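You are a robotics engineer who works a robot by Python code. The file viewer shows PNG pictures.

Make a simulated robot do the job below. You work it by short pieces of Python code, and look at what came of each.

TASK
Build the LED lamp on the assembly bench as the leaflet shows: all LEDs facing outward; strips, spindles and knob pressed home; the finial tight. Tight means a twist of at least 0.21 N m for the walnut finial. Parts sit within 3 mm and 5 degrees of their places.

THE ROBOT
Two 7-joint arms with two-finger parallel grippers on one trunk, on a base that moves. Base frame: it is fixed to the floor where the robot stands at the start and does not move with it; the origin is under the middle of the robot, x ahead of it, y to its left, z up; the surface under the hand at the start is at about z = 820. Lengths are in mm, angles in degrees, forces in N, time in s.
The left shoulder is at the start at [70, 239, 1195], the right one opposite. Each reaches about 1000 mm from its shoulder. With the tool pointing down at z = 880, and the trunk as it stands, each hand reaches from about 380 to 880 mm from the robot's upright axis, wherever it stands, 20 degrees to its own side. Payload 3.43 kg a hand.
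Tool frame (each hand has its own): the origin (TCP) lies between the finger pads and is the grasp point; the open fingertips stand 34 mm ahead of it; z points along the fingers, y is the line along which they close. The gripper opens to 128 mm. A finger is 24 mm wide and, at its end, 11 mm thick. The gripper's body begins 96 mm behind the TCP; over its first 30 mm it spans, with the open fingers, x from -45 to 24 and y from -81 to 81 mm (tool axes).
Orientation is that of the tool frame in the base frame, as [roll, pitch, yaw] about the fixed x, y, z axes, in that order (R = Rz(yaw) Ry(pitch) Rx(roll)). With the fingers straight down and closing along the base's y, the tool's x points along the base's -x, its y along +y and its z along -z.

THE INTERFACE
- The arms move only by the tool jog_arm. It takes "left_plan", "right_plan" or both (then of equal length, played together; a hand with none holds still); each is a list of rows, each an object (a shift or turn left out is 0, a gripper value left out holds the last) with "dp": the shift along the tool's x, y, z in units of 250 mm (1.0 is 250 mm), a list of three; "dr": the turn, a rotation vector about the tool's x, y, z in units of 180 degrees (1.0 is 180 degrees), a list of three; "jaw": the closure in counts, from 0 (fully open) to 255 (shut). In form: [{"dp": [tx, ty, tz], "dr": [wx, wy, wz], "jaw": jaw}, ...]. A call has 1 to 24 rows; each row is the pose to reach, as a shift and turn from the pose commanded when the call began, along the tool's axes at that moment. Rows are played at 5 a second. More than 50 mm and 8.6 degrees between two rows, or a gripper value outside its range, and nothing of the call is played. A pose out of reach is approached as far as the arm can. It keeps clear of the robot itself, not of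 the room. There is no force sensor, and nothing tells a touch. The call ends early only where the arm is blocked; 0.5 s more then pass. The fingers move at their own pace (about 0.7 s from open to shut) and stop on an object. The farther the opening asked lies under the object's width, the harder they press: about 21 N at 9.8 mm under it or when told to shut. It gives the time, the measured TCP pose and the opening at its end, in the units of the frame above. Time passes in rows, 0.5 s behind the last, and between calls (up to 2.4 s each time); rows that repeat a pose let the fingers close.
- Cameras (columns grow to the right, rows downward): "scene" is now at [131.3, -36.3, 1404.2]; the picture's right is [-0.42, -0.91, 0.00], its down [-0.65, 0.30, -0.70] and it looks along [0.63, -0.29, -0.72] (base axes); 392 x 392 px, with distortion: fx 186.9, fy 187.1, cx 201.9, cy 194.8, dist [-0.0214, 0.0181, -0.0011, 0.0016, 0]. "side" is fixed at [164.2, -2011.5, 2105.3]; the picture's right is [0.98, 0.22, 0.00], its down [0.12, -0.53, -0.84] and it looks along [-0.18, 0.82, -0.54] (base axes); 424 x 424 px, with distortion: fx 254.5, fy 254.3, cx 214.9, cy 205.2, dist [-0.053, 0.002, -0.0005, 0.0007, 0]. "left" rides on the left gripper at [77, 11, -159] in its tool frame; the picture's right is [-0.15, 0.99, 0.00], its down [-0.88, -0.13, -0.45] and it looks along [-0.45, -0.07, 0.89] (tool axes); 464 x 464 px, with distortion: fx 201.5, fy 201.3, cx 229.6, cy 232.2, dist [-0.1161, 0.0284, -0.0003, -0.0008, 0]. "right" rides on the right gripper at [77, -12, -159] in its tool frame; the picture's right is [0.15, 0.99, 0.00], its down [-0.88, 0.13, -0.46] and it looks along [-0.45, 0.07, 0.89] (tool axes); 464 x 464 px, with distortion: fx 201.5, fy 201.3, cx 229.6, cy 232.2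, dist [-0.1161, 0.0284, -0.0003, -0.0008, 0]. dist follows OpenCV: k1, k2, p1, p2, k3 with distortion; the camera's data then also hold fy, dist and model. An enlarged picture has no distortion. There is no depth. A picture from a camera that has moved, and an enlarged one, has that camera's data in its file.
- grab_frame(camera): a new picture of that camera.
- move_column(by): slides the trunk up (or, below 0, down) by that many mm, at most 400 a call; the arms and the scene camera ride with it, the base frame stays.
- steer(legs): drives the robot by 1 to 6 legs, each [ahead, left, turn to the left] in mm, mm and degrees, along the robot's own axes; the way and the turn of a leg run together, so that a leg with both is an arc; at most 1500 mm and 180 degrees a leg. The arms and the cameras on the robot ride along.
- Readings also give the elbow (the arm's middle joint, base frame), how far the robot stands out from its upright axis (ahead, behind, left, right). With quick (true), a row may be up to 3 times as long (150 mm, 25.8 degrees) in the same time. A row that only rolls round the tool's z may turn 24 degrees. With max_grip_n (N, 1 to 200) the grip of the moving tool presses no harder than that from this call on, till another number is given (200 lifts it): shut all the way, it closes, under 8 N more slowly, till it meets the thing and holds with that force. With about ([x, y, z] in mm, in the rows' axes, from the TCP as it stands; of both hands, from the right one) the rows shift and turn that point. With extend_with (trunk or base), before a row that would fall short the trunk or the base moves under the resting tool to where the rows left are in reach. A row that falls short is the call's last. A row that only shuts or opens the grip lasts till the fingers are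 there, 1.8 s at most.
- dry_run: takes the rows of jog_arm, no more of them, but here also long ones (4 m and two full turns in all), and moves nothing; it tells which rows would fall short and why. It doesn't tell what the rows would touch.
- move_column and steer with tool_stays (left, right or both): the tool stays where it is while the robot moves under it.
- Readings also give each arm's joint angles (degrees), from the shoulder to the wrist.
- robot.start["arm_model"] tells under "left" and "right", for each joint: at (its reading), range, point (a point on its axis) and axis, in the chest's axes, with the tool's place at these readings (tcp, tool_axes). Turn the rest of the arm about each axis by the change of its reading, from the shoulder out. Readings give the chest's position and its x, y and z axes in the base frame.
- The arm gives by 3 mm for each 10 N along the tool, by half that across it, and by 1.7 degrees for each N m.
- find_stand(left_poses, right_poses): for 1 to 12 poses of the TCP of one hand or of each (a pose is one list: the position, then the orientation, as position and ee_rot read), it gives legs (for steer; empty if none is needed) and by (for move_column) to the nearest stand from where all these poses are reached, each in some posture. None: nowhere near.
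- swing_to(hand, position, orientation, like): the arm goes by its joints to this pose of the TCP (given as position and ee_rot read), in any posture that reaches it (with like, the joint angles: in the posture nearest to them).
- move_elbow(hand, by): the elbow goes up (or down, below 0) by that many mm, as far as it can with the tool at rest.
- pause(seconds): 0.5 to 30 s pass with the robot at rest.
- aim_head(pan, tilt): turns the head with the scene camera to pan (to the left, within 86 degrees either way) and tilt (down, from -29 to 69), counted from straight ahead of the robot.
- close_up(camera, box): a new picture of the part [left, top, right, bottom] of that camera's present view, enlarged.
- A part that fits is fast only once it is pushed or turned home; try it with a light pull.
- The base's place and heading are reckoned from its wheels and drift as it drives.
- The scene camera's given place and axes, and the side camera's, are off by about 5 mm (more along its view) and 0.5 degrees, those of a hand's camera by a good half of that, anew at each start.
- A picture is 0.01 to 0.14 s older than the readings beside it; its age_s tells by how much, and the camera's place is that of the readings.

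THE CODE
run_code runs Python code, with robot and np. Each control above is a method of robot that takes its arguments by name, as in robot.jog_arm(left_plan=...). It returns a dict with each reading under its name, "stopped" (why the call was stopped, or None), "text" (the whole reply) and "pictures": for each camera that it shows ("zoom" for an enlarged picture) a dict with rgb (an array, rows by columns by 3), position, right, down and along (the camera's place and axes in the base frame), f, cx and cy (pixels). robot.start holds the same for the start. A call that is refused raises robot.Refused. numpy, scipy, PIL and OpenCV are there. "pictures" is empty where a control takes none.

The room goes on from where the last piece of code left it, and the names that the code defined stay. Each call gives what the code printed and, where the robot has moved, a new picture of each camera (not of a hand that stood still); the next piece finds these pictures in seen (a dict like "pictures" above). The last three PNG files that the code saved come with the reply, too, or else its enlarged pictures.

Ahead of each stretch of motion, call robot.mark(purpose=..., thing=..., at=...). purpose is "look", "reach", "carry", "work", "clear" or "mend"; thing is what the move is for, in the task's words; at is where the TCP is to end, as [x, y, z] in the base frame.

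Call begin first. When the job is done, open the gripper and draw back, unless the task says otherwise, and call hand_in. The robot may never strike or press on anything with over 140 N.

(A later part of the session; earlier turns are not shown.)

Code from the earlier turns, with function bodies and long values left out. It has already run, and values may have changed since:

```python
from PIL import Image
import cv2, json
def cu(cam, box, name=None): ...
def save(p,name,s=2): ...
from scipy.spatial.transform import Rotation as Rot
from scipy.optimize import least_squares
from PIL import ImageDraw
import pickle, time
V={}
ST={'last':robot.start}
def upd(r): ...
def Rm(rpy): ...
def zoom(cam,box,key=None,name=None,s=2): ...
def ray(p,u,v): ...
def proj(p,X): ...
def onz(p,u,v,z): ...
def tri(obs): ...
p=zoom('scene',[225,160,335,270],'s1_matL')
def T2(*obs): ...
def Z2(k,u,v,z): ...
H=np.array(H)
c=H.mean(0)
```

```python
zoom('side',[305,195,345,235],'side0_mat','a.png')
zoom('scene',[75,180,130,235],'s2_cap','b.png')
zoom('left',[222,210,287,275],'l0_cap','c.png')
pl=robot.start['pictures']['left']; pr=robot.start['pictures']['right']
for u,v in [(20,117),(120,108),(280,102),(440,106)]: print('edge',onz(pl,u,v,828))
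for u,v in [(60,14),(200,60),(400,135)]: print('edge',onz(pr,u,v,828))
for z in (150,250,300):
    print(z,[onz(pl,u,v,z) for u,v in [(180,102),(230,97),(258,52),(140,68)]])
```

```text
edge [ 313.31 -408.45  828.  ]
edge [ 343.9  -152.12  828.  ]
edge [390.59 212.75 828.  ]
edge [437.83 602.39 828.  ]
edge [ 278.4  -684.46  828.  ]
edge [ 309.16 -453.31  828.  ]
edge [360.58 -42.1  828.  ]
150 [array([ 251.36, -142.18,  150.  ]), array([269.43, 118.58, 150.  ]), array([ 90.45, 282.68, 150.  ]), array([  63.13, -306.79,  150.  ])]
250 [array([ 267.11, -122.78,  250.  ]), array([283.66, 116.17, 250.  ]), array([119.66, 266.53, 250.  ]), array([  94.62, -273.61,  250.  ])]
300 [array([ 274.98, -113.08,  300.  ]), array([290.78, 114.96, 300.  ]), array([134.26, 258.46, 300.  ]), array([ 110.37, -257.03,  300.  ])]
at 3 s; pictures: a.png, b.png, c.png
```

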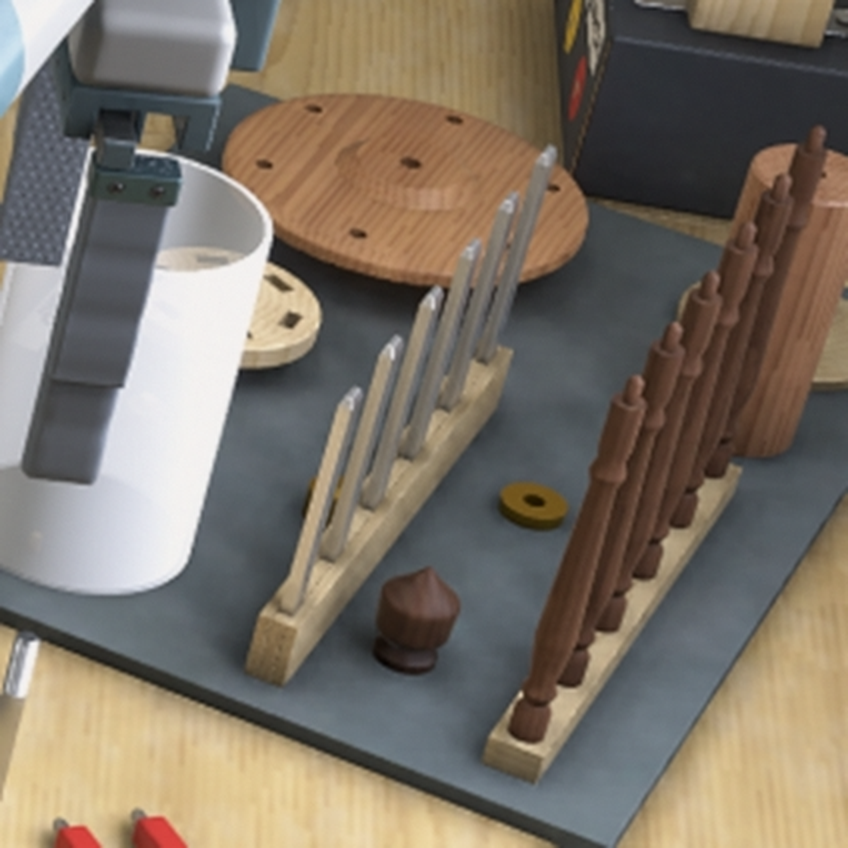

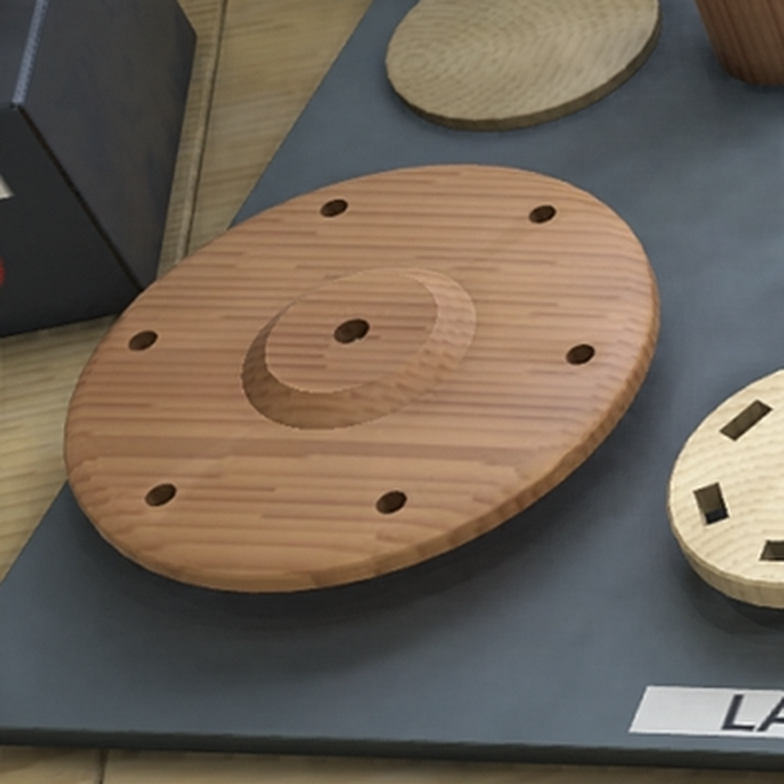

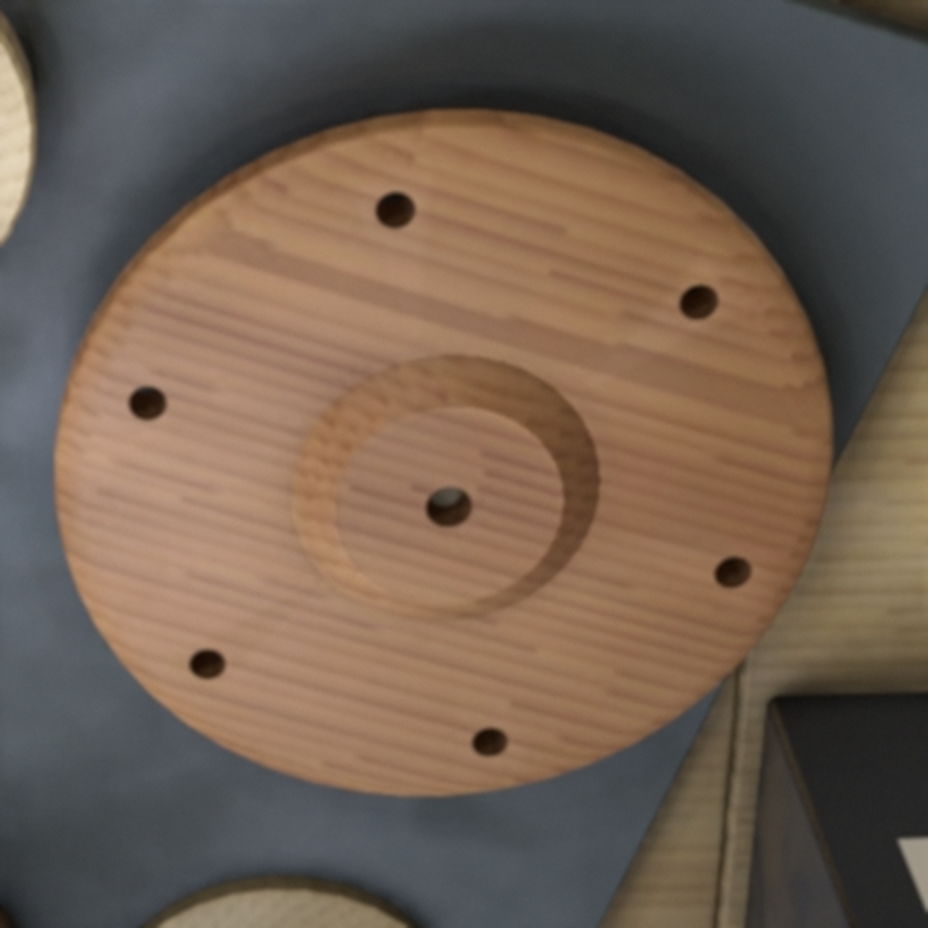

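```python
AM=robot.start['arm_model']
def rod(ax,a):
    return Rot.from_rotvec(np.array(ax)/np.linalg.norm(ax)*np.radians(a)).as_matrix()
def fk(side,q,full=False):
    m=AM[side]; R=np.eye(3); t=np.zeros(3); P=[];A=[]
    for i in range(7):
        p=np.array(m['point'][i]); a=np.array(m['axis'][i])
        P.append(R@p+t); A.append(R@a)
        Ri=rod(a,q[i]-m['at'][i]); ti=p-Ri@p
        t=R@ti+t; R=R@Ri
    tcp=R@np.array(m['tcp'])+t; Rt=R@np.array(m['tool_axes']).T
    return (tcp,Rt,np.array(P),np.array(A)) if full else (tcp,Rt)
def ik(side,p,R,q0,w=0.02):
    lo,hi=np.array(AM[side]['range']).T
    q0=np.clip(q0,lo+0.5,hi-0.5)
    def res(q):
        t,Rt=fk(side,q)
        mg=np.minimum(q-lo,hi-q)
        return np.r_[t-p, Rot.from_matrix(Rt@R.T).as_rotvec()*300, w*(q-q0)*0.2, 0.03*np.maximum(0,20-mg)]
    s=least_squares(res,q0,bounds=(lo,hi),max_nfev=60)
    return s.x, np.linalg.norm(s.fun[:6])
def Rz(a): return rod([0,0,1],a)
def tool(xaz,tilt=0.0):
    # fingers down, tool +x (camera side) toward azimuth xaz; tilt>0 leans the hand toward the camera side (fingers point away from it)
    R=Rz(xaz-180)@np.diag([-1.,1,-1])
    return R@rod([0,1,0],-tilt)
print(tool(180,20))
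def test(stand,side,p,R,seeds):
    x,y,h,zc=stand; Rb=Rz(h); pc=Rb.T@(np.array(p,float)-np.array([x+4,y,zc])); Rc=Rb.T@R
    best=None
    for q0 in seeds:
        q,e=ik(side,pc,Rc,np.array(q0,float))
        lo,hi=np.array(AM[side]['range']).T; mg=np.minimum(q-lo,hi-q).min()
        if best is None or (e>1,-mg)<(best[1]>1,-best[2]): best=(q,e,mg)
    return best
qa=AM['left']['at']
seeds=[qa[:6]+[j] for j in(-120,0,120)]
t0=time.time()
for stand in [(15,-280,-7,1300)]:
    print(stand)
    for n,p,R in [('knob',(670,-111,875),tool(153,10)),('core',(839,-13,975),tool(170)),('core up',(479,-529,1200),tool(130)),('strip',(738,-25,990),tool(153)),('spindle',(818,-67,1010),tool(153)),('washer',(749,-93,872),tool(153))]+[('sock%d'%a,(479+29*np.cos(np.radians(a)),-529+29*np.sin(np.radians(a)),1010),tool(a)) for a in (173,113,53,-7,-67,-127)]:
        q,e,mg=test(stand,'left',p,R,seeds); print(n,q.round(0),round(e,1),round(mg))
print(time.time()-t0)
```

```text
[[-0.94  0.    0.34]
 [ 0.    1.    0.  ]
 [-0.34  0.   -0.94]]
(15, -280, -7, 1300)
knob [  80.   43. -107.   98. -108.   61. -139.] 0.0 33
core [  84.   30.  -92.   45.  -90.   82. -167.] 0.0 5
core up [ 105.   -8.  -86.   83.  -76.   93. -131.] 0.0 15
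strip [  86.   44.  -96.   80.  -91.   81. -163.] 0.0 9
spindle [  87.   31.  -93.   58.  -90.   84. -172.] 5.2 0
washer [  79.   33. -103.   70.  -92.   70. -161.] 0.0 11
sock173 [ 83.  -8. -92.  91. -96.  90. -80.] 0.0 15
sock113 [  85.   -5.  -93.   93.  -95.   88. -142.] 0.0 18
sock53 [ 83.  -5. -91.  88. -96.  90. 153.] 0.0 18
sock-7 [ 84.  -8. -91.  81. -96.  89.  90.] 0.0 15
sock-67 [ 83. -12. -90.  79. -97.  90.  31.] 0.0 11
sock-127 [ 83. -12. -91.  84. -97.  90. -24.] 0.0 11
4.653830289840698
at 3 s; pictures: none, as the robot has not moved
```

```python
qb=AM['right']['at']
seedsR=[qb[:6]+[j] for j in(-120,0,120)]
items=[('knob',(670,-111,875),tool(153,10)),('core',(839,-13,975),tool(200,0)),('core up',(479,-529,1200),tool(150)),('strip1',(738,-25,990),tool(153)),('strip6',(638,-224,990),tool(153)),('spindle',(818,-67,1010),tool(153)),('washer',(749,-93,872),tool(153))]+[('sock%d'%a,(479+29*np.cos(np.radians(a)),-529+29*np.sin(np.radians(a)),1010),tool(a)) for a in (173,113,53,-7,-67,-127)]
for stand in [(20,-60,10,1300),(20,-200,-7,1300),(40,50,-7,1300)]:
    print(stand)
    for n,p,R in items:
        q,e,mg=test(stand,'right',p,R,seedsR); print(n,q.round(0),round(e,1),round(mg))
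for stand in [(30,-200,-20,1300),(15,-400,-7,1300)]:
    print(stand)
    for n,p,R in items:
        q,e,mg=test(stand,'left',p,R,seeds); print(n,q.round(0),round(e,1),round(mg))
```

```text
(20, -60, 10, 1300)
knob [  69.   30.  -89.   94. -118.   84.  -77.] 0.0 31
core [  82.   -2.  -87.   21.  -96.   84. -167.] 0.0 5
core up [  30.  101.  -16.  120.  -74.   98. -114.] 0.0 17
strip1 [  78.   17.  -79.   70. -103.   93.  -91.] 0.0 22
strip6 [  70.   47.  -74.  106. -102.   95.  -86.] 0.0 20
spindle [  81.   14.  -79.   49. -102.   92. -109.] 0.0 23
washer [  69.   22.  -82.   67. -107.   82.  -98.] 0.0 33
sock173 [  67.   99.  -80.  127.  -95.   78. -133.] 0.0 17
sock113 [ 66.  95. -78. 127. -95.  80. -70.] 0.0 17
sock53 [ 65.  91. -75. 123. -95.  81. -11.] 0.0 21
sock-7 [ 65.  92. -75. 118. -94.  81.  43.] 0.0 26
sock-67 [ 67.  96. -79. 118. -93.  79. 100.] 0.0 26
sock-127 [ 71.  99. -83. 123. -94.  78. 161.] 0.0 11
(20, -200, -7, 1300)
knob [  71.  -11.  -92.   59. -117.   82.  -87.] 0.0 12
core [  82.  -23.  -90.   26.  -97.   72. -158.] 107.9 0
core up [107.  54. -90. 120. -74.  97. -90.] 0.0 18
strip1 [  83.  -23.  -90.   33.  -96.   81. -103.] 39.6 0
strip6 [  77.    7.  -82.   82. -104.   94.  -87.] 0.0 21
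spindle [  85.  -23.  -90.   22.  -94.   79. -115.] 67.6 0
washer [  73.  -23.  -90.   22. -102.   75. -114.] 26.9 0
sock173 [  70.   56.  -75.  128. -100.   96. -110.] 0.0 16
sock113 [ 110.   46. -127.  126.   89.  -64.  135.] 0.0 18
sock53 [ 73.  50. -77. 120. -99.  95.   9.] 0.0 20
sock-7 [  72.   52.  -75.  117. -100.   95.   63.] 0.0 20
sock-67 [  70.   56.  -73.  120. -100.   95.  122.] 0.0 20
sock-127 [  41.   49.  -35.  123. -109.  115.  172.] 25.1 0
(40, 50, -7, 1300)
knob [  71.   22.  -92.   89. -117.   81.  -90.] 0.0 34
core [  84.  -10.  -95.   24.  -90.   81. -172.] 19.2 0
core up [ 121.   74. -108.  102.  -79.  101. -130.] 0.0 14
strip1 [  79.    7.  -82.   64. -103.   92. -103.] 0.0 23
strip6 [  74.   36.  -77.   96. -103.   95. -102.] 0.0 20
spindle [  83.   -2.  -80.   34. -102.   90. -125.] 0.0 21
washer [  71.   10.  -85.   57. -107.   82. -112.] 0.0 33
sock173 [  64.   80.  -69.  110.  -96.   87. -151.] 0.0 21
sock113 [ 64.  77. -68. 110. -96.  89. -88.] 0.0 26
sock53 [ 64.  73. -66. 105. -97.  91. -30.] 0.0 24
sock-7 [ 63.  72. -64. 100. -98.  91.  25.] 0.0 24
sock-67 [ 64.  76. -66.  99. -96.  89.  82.] 0.0 26
sock-127 [ 63.  79. -67. 104. -96.  88. 144.] 0.0 27
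(30, -200, -20, 1300)
knob [  70.   53.  -94.  109. -116.   69. -126.] 0.0 35
core [  83.   49.  -93.   70.  -91.   81. -119.] 0.0 34
core up [ 103.   -4.  -86.   81.  -77.   95. -104.] 0.0 19
strip1 [  85.   58.  -94.   96.  -94.   82. -149.] 0.0 23
strip6 [  83.   38.  -92.  106.  -97.   85. -119.] 0.0 30
spindle [  86.   46.  -93.   76.  -91.   84. -158.] 0.0 14
washer [  77.   46. -100.   85.  -97.   70. -146.] 0.0 26
sock173 [ 84.  -5. -92.  88. -95.  88. -74.] 0.0 18
sock113 [  86.   -1.  -94.   91.  -94.   87. -135.] 0.0 22
sock53 [ 105.   -6. -119.   87.  -70.   61.  157.] 0.0 15
sock-7 [ 85.  -4. -91.  80. -95.  88.  97.] 0.0 19
sock-67 [ 84.  -7. -91.  77. -95.  88.  37.] 0.0 16
sock-127 [ 83.  -8. -91.  81. -96.  89. -18.] 0.0 15
(15, -400, -7, 1300)
knob [  82.   55. -109.   97. -104.   57. -153.] 0.0 19
core [  83.   35.  -92.   36.  -89.   82. -152.] 0.0 20
core up [ 102.    7.  -83.  103.  -76.   95. -106.] 0.0 20
strip1 [  89.   53. -101.   79.  -90.   79. -172.] 14.3 0
strip6 [  85.   45.  -95.  103.  -95.   83. -141.] 0.0 31
spindle [  69.   33.  -46.   53. -124.  103.  169.] 0.0 3
washer [  43.   26.  -19.   69. -147.  106.  167.] 0.0 5
sock173 [ 86.   7. -95. 111. -95.  86. -76.] 0.0 29
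sock113 [  87.   11.  -96.  112.  -95.   85. -139.] 0.0 30
sock53 [  79.   11.  -86.  107. -100.   95.  155.] 0.0 17
sock-7 [ 85.   8. -93. 101. -95.  87.  94.] 0.0 28
sock-67 [ 85.   4. -93. 101. -95.  87.  37.] 0.0 27
sock-127 [ 85.   4. -93. 105. -96.  88. -18.] 0.0 27
at 3 s; pictures: none, as the robot has not moved
```

```python
items2=[('knob',(670,-111,875),tool(153,20)),('knobput',(408,-521,905),tool(173,20)),('core',(839,-13,975),tool(190,0)),('core up',(479,-529,1215),tool(150)),('strip1',(738,-25,990),tool(153)),('strip6',(638,-224,990),tool(153)),('spindle',(818,-67,1010),tool(170)),('spindle up',(818,-67,1190),tool(170)),('washer',(749,-93,872),tool(153))]+[('sock%d'%a,(479+37*np.cos(np.radians(a)),-529+37*np.sin(np.radians(a)),1020),tool(a)) for a in (173,113,53,-7,-67,-127)]
for stand in [(0,-250,-20,1295),(0,-250,-28,1295),(-10,-330,-22,1295)]:
    print(stand)
    for n,p,R in items2:
        q,e,mg=test(stand,'left',p,R,seeds); print(n,q.round(0),round(e,1),round(mg))
ps=V['s2_base']
r=robot.grab_frame(camera='scene'); ps=r['pictures']['scene']
print([onz(ps,u,v,828) for u,v in [(100,299),(220,264),(330,231)]])
zoom('scene',[150,240,300,390],None,'a.png')
zoom('side',[200,200,330,330],None,'b.png')
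```

```text
(0, -250, -20, 1295)
knob [  69.   62.  -95.  111. -125.   59. -127.] 0.0 33
knobput [  73.   -2. -101.  104. -125.   95.  -58.] 0.0 20
core [  83.   49.  -92.   60.  -91.   82. -139.] 0.0 33
core up [ 105.    3.  -86.   86.  -75.   95. -105.] 0.0 20
strip1 [  86.   60.  -95.   89.  -92.   82. -158.] 0.0 14
strip6 [  85.   44.  -94.  104.  -95.   84. -127.] 0.0 31
spindle [  86.   48.  -91.   68.  -91.   85. -150.] 0.0 22
spindle up [ 107.   46. -102.   65.  -80.   96. -152.] 0.0 19
washer [  78.   49. -101.   80.  -94.   69. -155.] 0.0 17
sock173 [ 86.   3. -91.  96. -94.  89. -74.] 0.0 26
sock113 [  88.    7.  -94.   99.  -93.   87. -135.] 0.0 28
sock53 [ 110.    1. -123.   93.  -69.   58.  154.] 0.0 18
sock-7 [ 87.   4. -93.  85. -92.  87.  94.] 0.0 27
sock-67 [ 87.  -1. -92.  82. -93.  88.  36.] 0.0 22
sock-127 [ 85.  -1. -90.  88. -95.  90. -18.] 0.0 22
(0, -250, -28, 1295)
knob [  68.   73.  -98.  116. -127.   56. -123.] 0.0 28
knobput [  84.    2. -112.  110. -118.   85.  -45.] 0.0 25
core [  82.   62.  -92.   68.  -90.   81. -136.] 0.0 34
core up [ 105.   13.  -87.   94.  -74.   95. -100.] 0.0 20
strip1 [  86.   73.  -95.   95.  -92.   81. -157.] 0.0 15
strip6 [  82.   56.  -91.  111.  -97.   85. -124.] 0.0 30
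spindle [  86.   61.  -91.   76.  -91.   85. -147.] 0.0 25
spindle up [ 112.   58. -106.   73.  -80.   96. -149.] 0.0 19
washer [  76.   61.  -99.   87.  -96.   69. -152.] 0.0 20
sock173 [ 87.  12. -93. 103. -94.  88. -68.] 0.0 27
sock113 [  87.   17.  -93.  106.  -93.   87. -130.] 0.0 28
sock53 [ 113.    8. -129.  101.  -69.   53.  158.] 0.0 14
sock-7 [ 87.  14. -92.  93. -93.  88. 100.] 0.0 27
sock-67 [ 89.   9. -95.  90. -91.  85.  42.] 0.0 30
sock-127 [ 88.   9. -93.  95. -92.  87. -12.] 0.0 28
(-10, -330, -22, 1295)
knob [  70.   73.  -98.  110. -121.   51. -136.] 0.0 34
knobput [  82.    7. -111.  119. -123.   88.  -47.] 0.0 25
core [  82.   56.  -91.   55.  -89.   82. -148.] 0.0 24
core up [ 105.   16.  -86.  101.  -74.   95. -102.] 0.0 20
strip1 [  86.   69.  -95.   86.  -91.   81. -168.] 0.0 4
strip6 [  83.   57.  -91.  108.  -96.   84. -133.] 0.0 31
spindle [  86.   56.  -91.   66.  -90.   85. -158.] 0.0 14
spindle up [ 108.   54. -102.   63.  -82.   98. -160.] 0.0 12
washer [  78.   58. -102.   79.  -92.   67. -163.] 0.0 9
sock173 [ 87.  16. -93. 111. -94.  88. -70.] 0.0 27
sock113 [  87.   21.  -93.  112.  -94.   87. -133.] 0.0 28
sock53 [ 113.   12. -128.  107.  -73.   54.  157.] 0.0 15
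sock-7 [ 87.  17. -93.  99. -93.  87.  98.] 0.0 28
sock-67 [ 89.  13. -96.  98. -91.  84.  40.] 0.0 31
sock-127 [ 88.  12. -93. 103. -93.  87. -14.] 0.0 28
[array([396.09, 156.23, 828.  ]), array([ 343.69, -199.77,  828.  ]), array([ 282.37, -624.15,  828.  ])]
at 3 s; pictures: a.png, b.png
```

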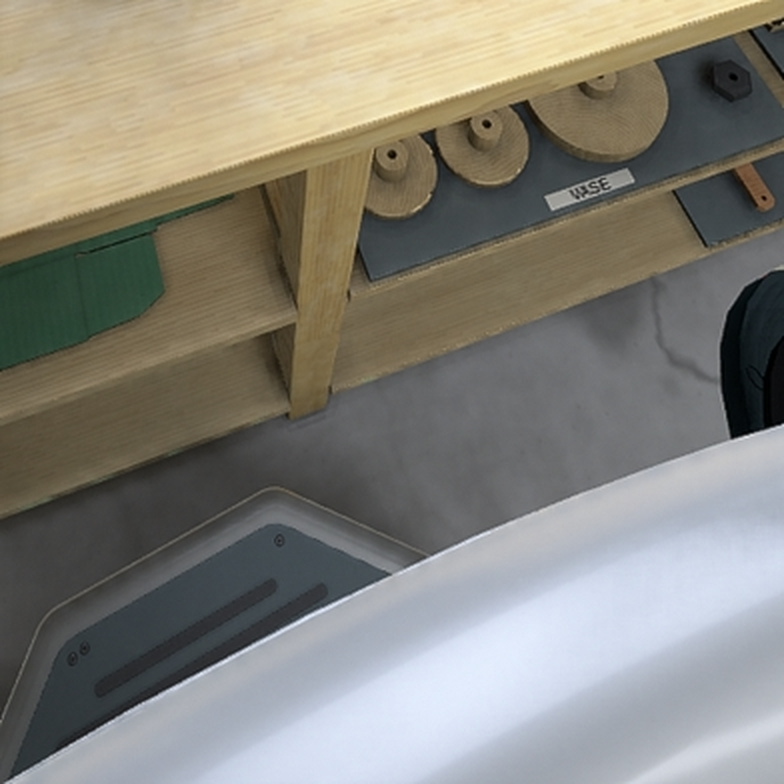

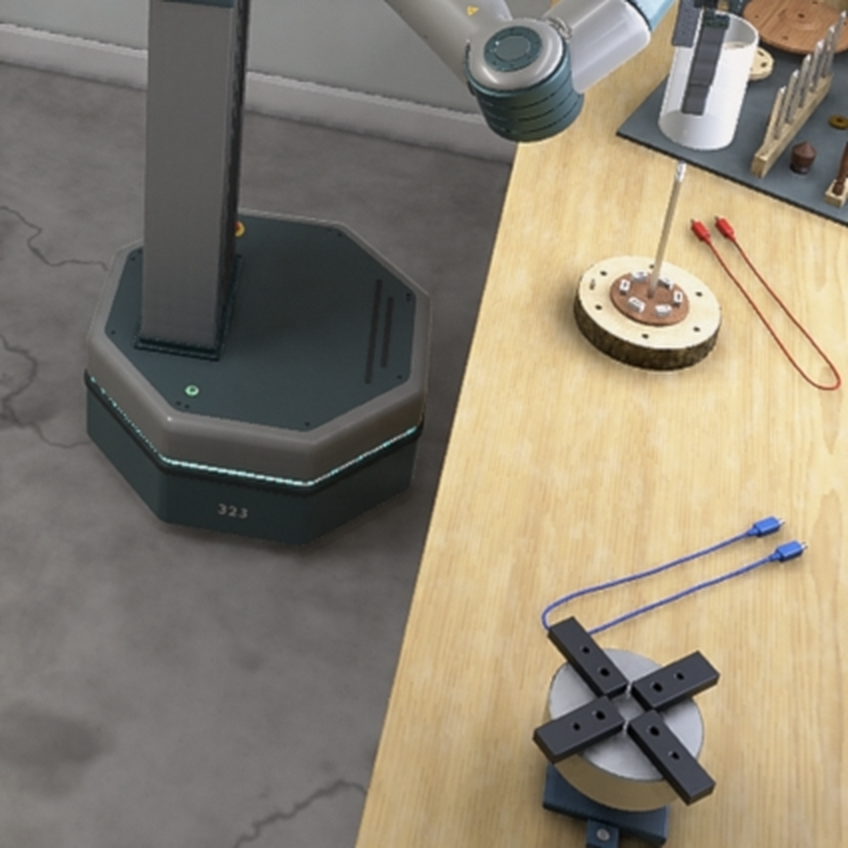

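```python
print('leg',onz(ps,209,319,0))
robot.mark(purpose="reach", thing="knob (stand that reaches parts and lamp)", at=[492,-396,1284])
r=upd(robot.move_column(by=100)); print(r['text'])
th=-25; d=(Rz(-th/2+0.3)@np.array([-10,-250,0.]))/np.sinc(np.radians(th/2)/np.pi)
print(d)
r=upd(robot.steer(legs=[[float(d[0]),float(d[1]),th+0.3]])); print(r['text'])
```

```text
leg [ 358.21 -192.85    0.  ]
time: 5.2
left_position: [516.9, 78.9, 1284.0]
left_ee_rot: [-180.0, -0.1, -179.9]
left_grip_width: 127.9
left_joint angles: [107.2, 25.7, -76.2, 105.2, -68.8, 105.7, -95.5]
left_elbow: [449.5, 399.6, 1419.0]
right_position: [496.9, -375.6, 1188.6]
right_ee_rot: [179.9, -0.2, 179.9]
right_grip_width: 128.0
right_joint angles: [82.0, 62.3, -56.6, 116.9, -81.0, 115.0, -124.5]
right_elbow: [293.2, -607.8, 1279.1]
trunk travel left (down, up): [-775.0, 165.0]
robot x, y, heading: [-0.2, -1.3, -0.3]
stands out: [565.0, 299.0, 467.0, 691.0]
chest position: [5.8, -0.9, 1294.2]
chest axes: [[1.0, 0.0, -0.0042], [0.0, 1.0, 0.0012], [0.0042, -0.0012, 1.0]]
head pan, tilt: [-25.0, 45.0]
[  46.   -247.97    0.  ]
time: 7.9
left_position: [493.0, -397.3, 1285.5]
left_ee_rot: [179.9, -0.1, 155.0]
left_grip_width: 127.9
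left_joint angles: [107.2, 25.7, -76.1, 105.2, -68.8, 105.7, -95.5]
left_elbow: [567.5, -83.1, 1420.5]
right_position: [281.7, -800.6, 1190.4]
right_ee_rot: [179.9, -0.1, 155.0]
right_grip_width: 128.0
right_joint angles: [82.1, 62.3, -56.6, 117.0, -81.0, 115.0, -124.4]
right_elbow: [0.7, -925.8, 1280.0]
trunk travel left (down, up): [-774.0, 166.0]
robot x, y, heading: [-10.4, -251.6, -24.9]
stands out: [565.0, 299.0, 468.0, 690.0]
chest position: [-4.8, -254.6, 1294.9]
chest axes: [[0.9057, -0.4239, -0.0038], [0.4239, 0.9057, 0.0004], [0.0033, -0.002, 1.0]]
head pan, tilt: [-25.0, 45.0]
at 8 s; pictures: scene, right, left, side
```

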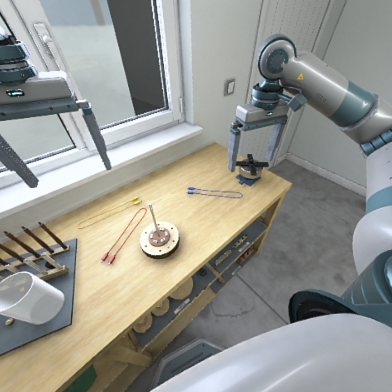

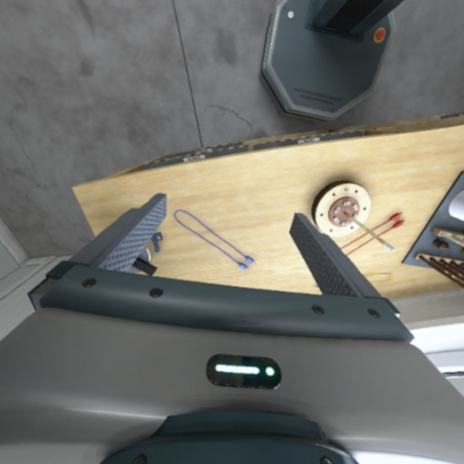

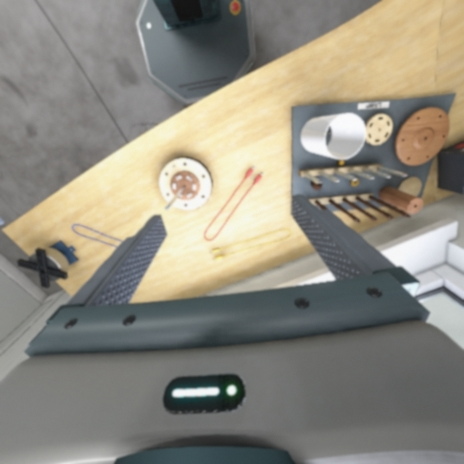

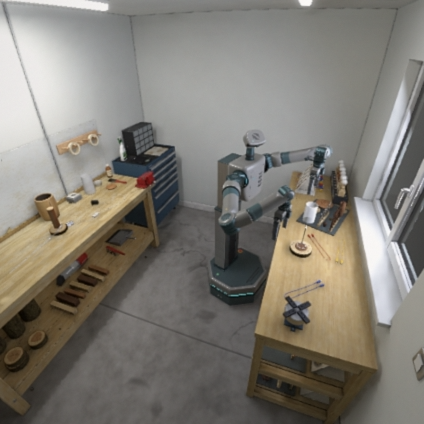

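```python
S0=robot.start
for k in V:
    V[k]['epoch']=0
EPOCH=1
def zoom(cam,box,key=None,name=None,s=2):
    r=robot.close_up(camera=cam, box=[int(round(b)) for b in box])
    p=dict(r['pictures']['zoom']); p['cam']=cam; p['epoch']=EPOCH; p['state']={k:v for k,v in ST['last'].items() if k not in('pictures','arm_model')}
    if key: V[key]=p
    if name: save(p,name,s)
    return p
zoom('left',[147,145,225,223],'l1_base','a.png')
zoom('left',[290,105,400,215],'l1_mat','b.png')
zoom('right',[310,175,400,265],'r1_base','c.png')
for k in('l1_base','r1_base'):
    p=V[k]; s=p['cam']; R=Rm(p['state'][s+'_ee_rot']); t=np.array(p['state'][s+'_position'])
    print(R.T@(p['position']-t), R.T@p['right'],R.T@p['along'])
for s in('left','right'):
    p=S0['pictures'][s]; R=Rm(S0[s+'_ee_rot']); t=np.array(S0[s+'_position'])
    print(R.T@(p['position']-t), R.T@p['right'],R.T@p['along'])
```

```text
[  77.     10.07 -158.35] [-0.15  0.99  0.  ] [-0.45 -0.07  0.89]
[  77.2   -10.33 -159.68] [0.15 0.99 0.  ] [-0.45  0.07  0.89]
[  77.28   10.15 -161.92] [-0.15  0.99 -0.  ] [-0.45 -0.06  0.89]
[  78.13  -11.54 -157.93] [ 0.15  0.99 -0.  ] [-0.46  0.07  0.89]
at 8 s; pictures: a.png, b.png, c.png
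```

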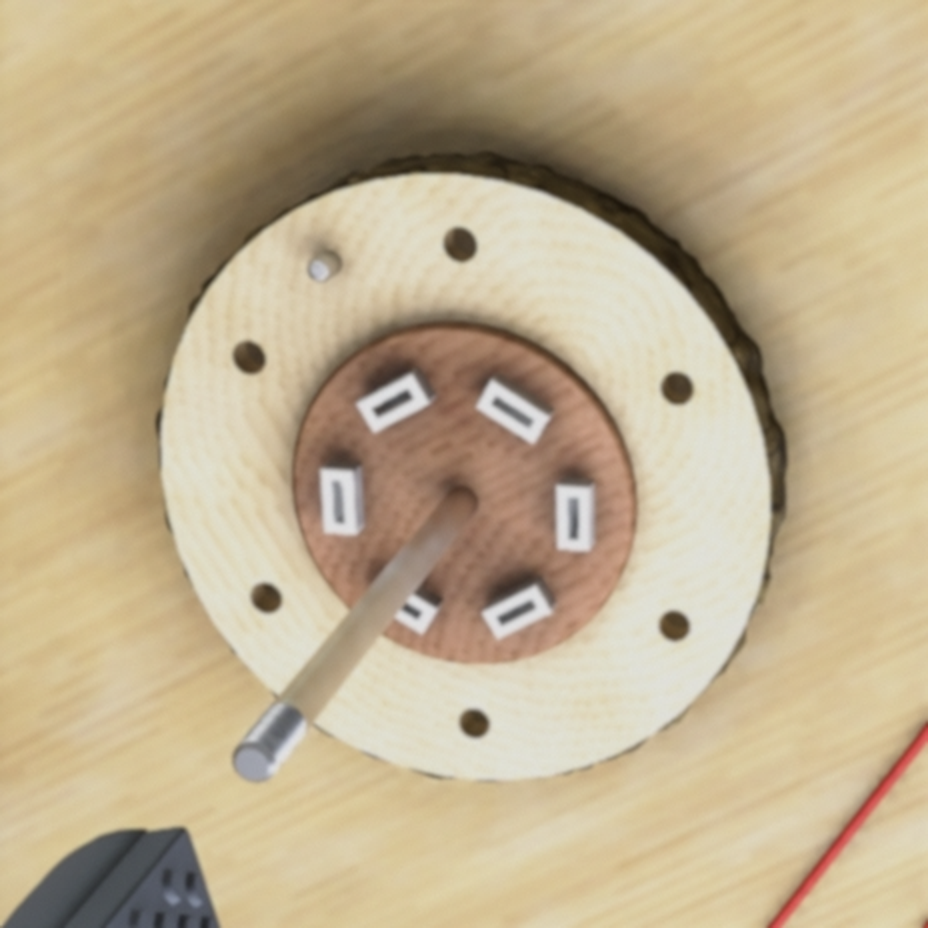

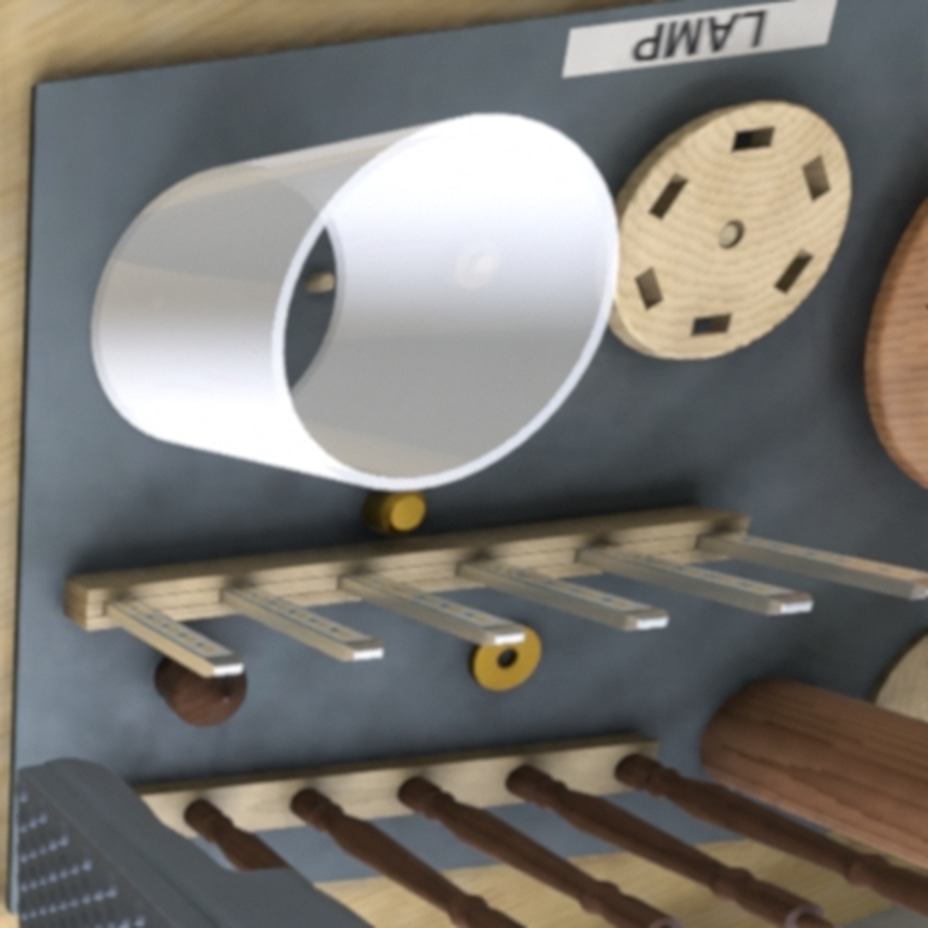

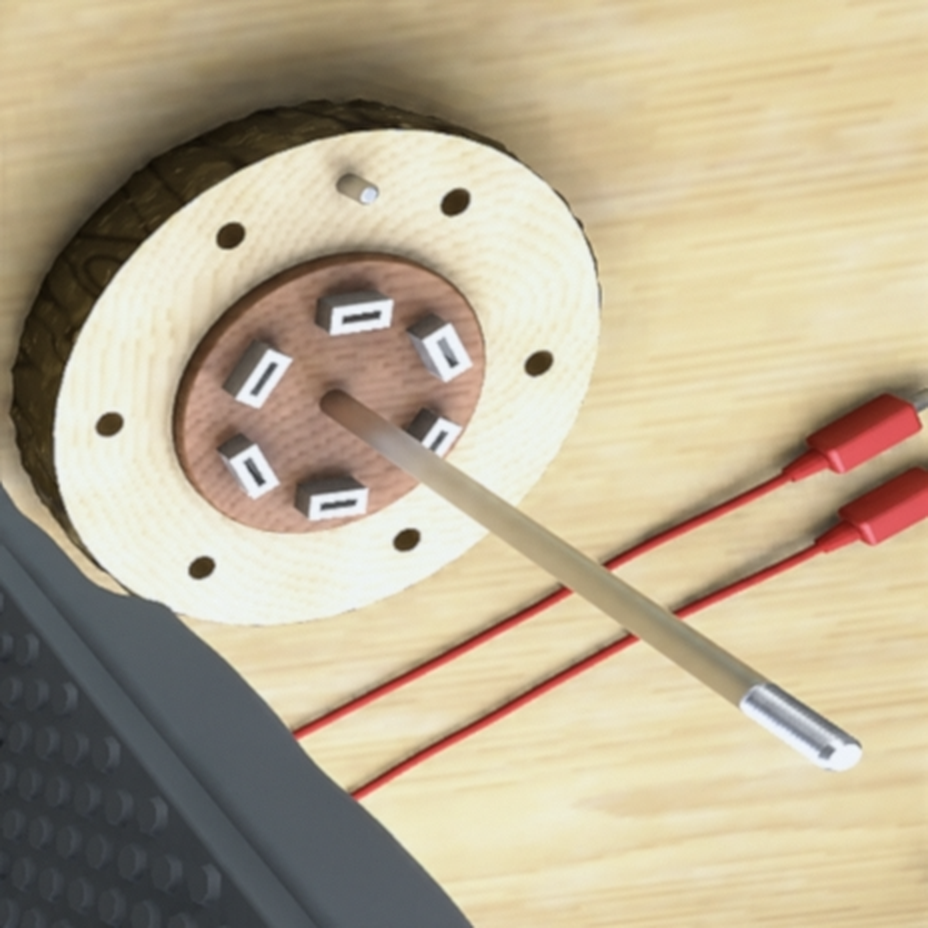

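```python
zoom('scene',[128,198,193,263],'s3_base','a.png')
zoom('left',[360,95,460,195],'l1_cap','b.png')
zoom('left',[325,145,435,235],'l1_rack','c.png')
```

```text
at 8 s; pictures: a.png, b.png, c.png
```

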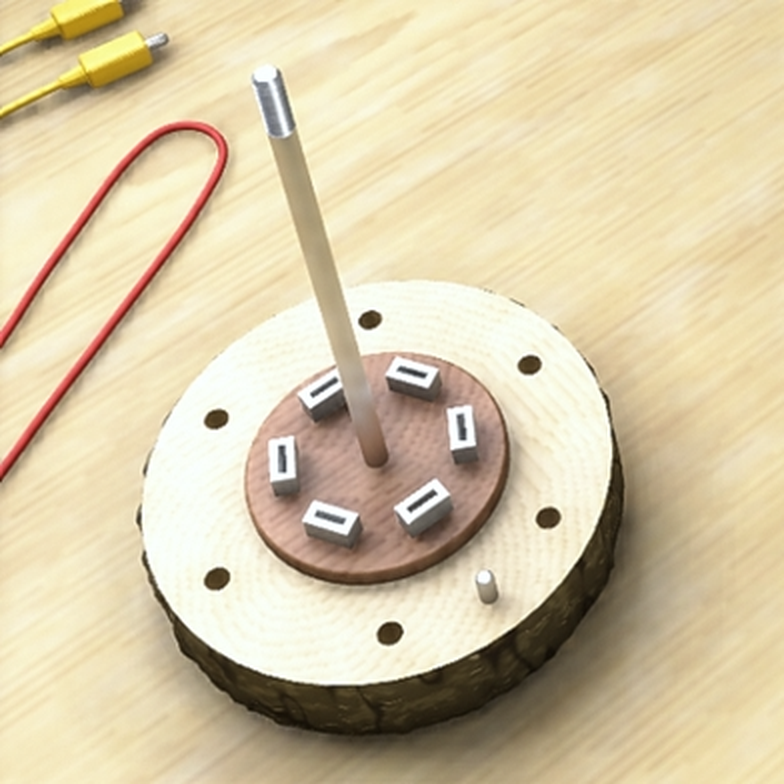

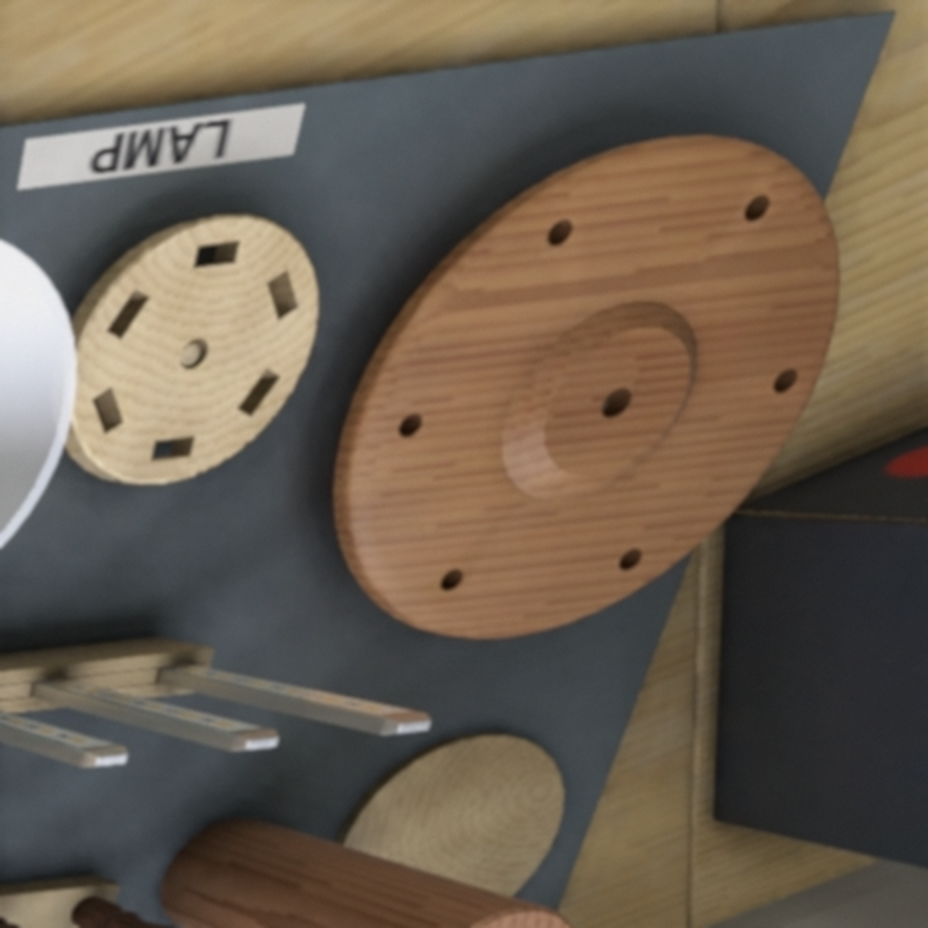

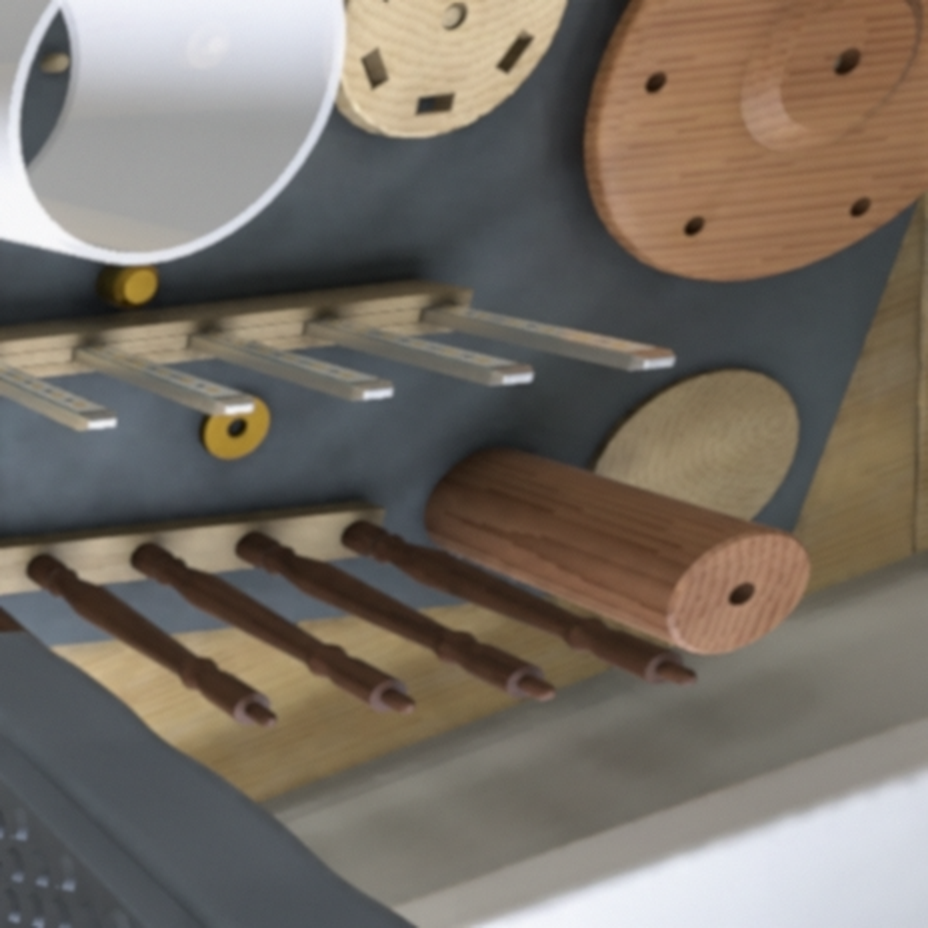

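```python
def mark_pts(p,pts,name,s=2,col=(255,0,0),r=4,lines=None):
    im=Image.fromarray(p['rgb']); im=im.resize((im.width*s,im.height*s),Image.LANCZOS); d=ImageDraw.Draw(im)
    for u,v in pts:
        u=(u+.5)*s-.5; v=(v+.5)*s-.5
        d.line([u-r,v,u+r,v],fill=col); d.line([u,v-r,u,v+r],fill=col)
    for L in (lines or []):
        d.line([((u+.5)*s-.5,(v+.5)*s-.5) for u,v in L],fill=(0,255,0))
    if name: im.save(name)
    return im
def camR(p): 
    M=np.stack([p['right'],p['down'],p['along']],1); u,_,vt=np.linalg.svd(M); return u@vt
for k in ['l0_mat','l1_base','r0_base','r1_base']:
    p=V[k]; s=p['cam']; st=p.get('state',S0); R=Rm(st[s+'_ee_rot']); print(np.round(R.T@camR(p),4).tolist())
MOUNT={}
for s,sg in(('left',1),('right',-1)):
    Rs=[Rm(V[k].get('state',S0)[s+'_ee_rot']).T@camR(V[k]) for k in V if V[k]['cam']==s]
    MOUNT[s]=(np.array([77.2,sg*11,-159.3]),Rot.from_matrix(Rs).mean().as_matrix())
def tcp_of(p):
    t,M=MOUNT[p['cam']]; R=camR(p)@M.T; return np.array(p['position'])-R@t,R
ims=[]
for cam,box,key in [('left',[122,195,200,273],'l1_fA'),('left',[262,175,340,253],'l1_fB'),('right',[122,175,200,253],'r1_fA'),('right',[262,195,340,273],'r1_fB')]:
    p=zoom(cam,box,key); t,R=tcp_of(p)
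    pts=[t+R@np.array([x,y,34]) for x in(-12,12) for y in(-64,64)]
    ims.append(mark_pts(p,proj(p,pts),None))
def side_by(ims,name):
    W=sum(i.width for i in ims); o=Image.new('RGB',(W,max(i.height for i in ims))); x=0
    for i in ims: o.paste(i,(x,0)); x+=i.width
    o.save(name)
side_by(ims[:2],'a.png'); side_by(ims[2:],'b.png')
```

```text
[[-0.1472, -0.8812, -0.4492], [0.9891, -0.1329, -0.0636], [-0.0037, -0.4536, 0.8912]]
[[-0.1471, -0.8804, -0.4508], [0.9891, -0.13, -0.0689], [0.0021, -0.456, 0.89]]
[[0.1487, -0.8784, -0.4541], [0.9889, 0.1315, 0.0695], [-0.0013, -0.4594, 0.8882]]
[[0.1475, -0.8802, -0.451], [0.9891, 0.1321, 0.0655], [0.002, -0.4558, 0.8901]]
at 8 s; pictures: a.png, b.png
```

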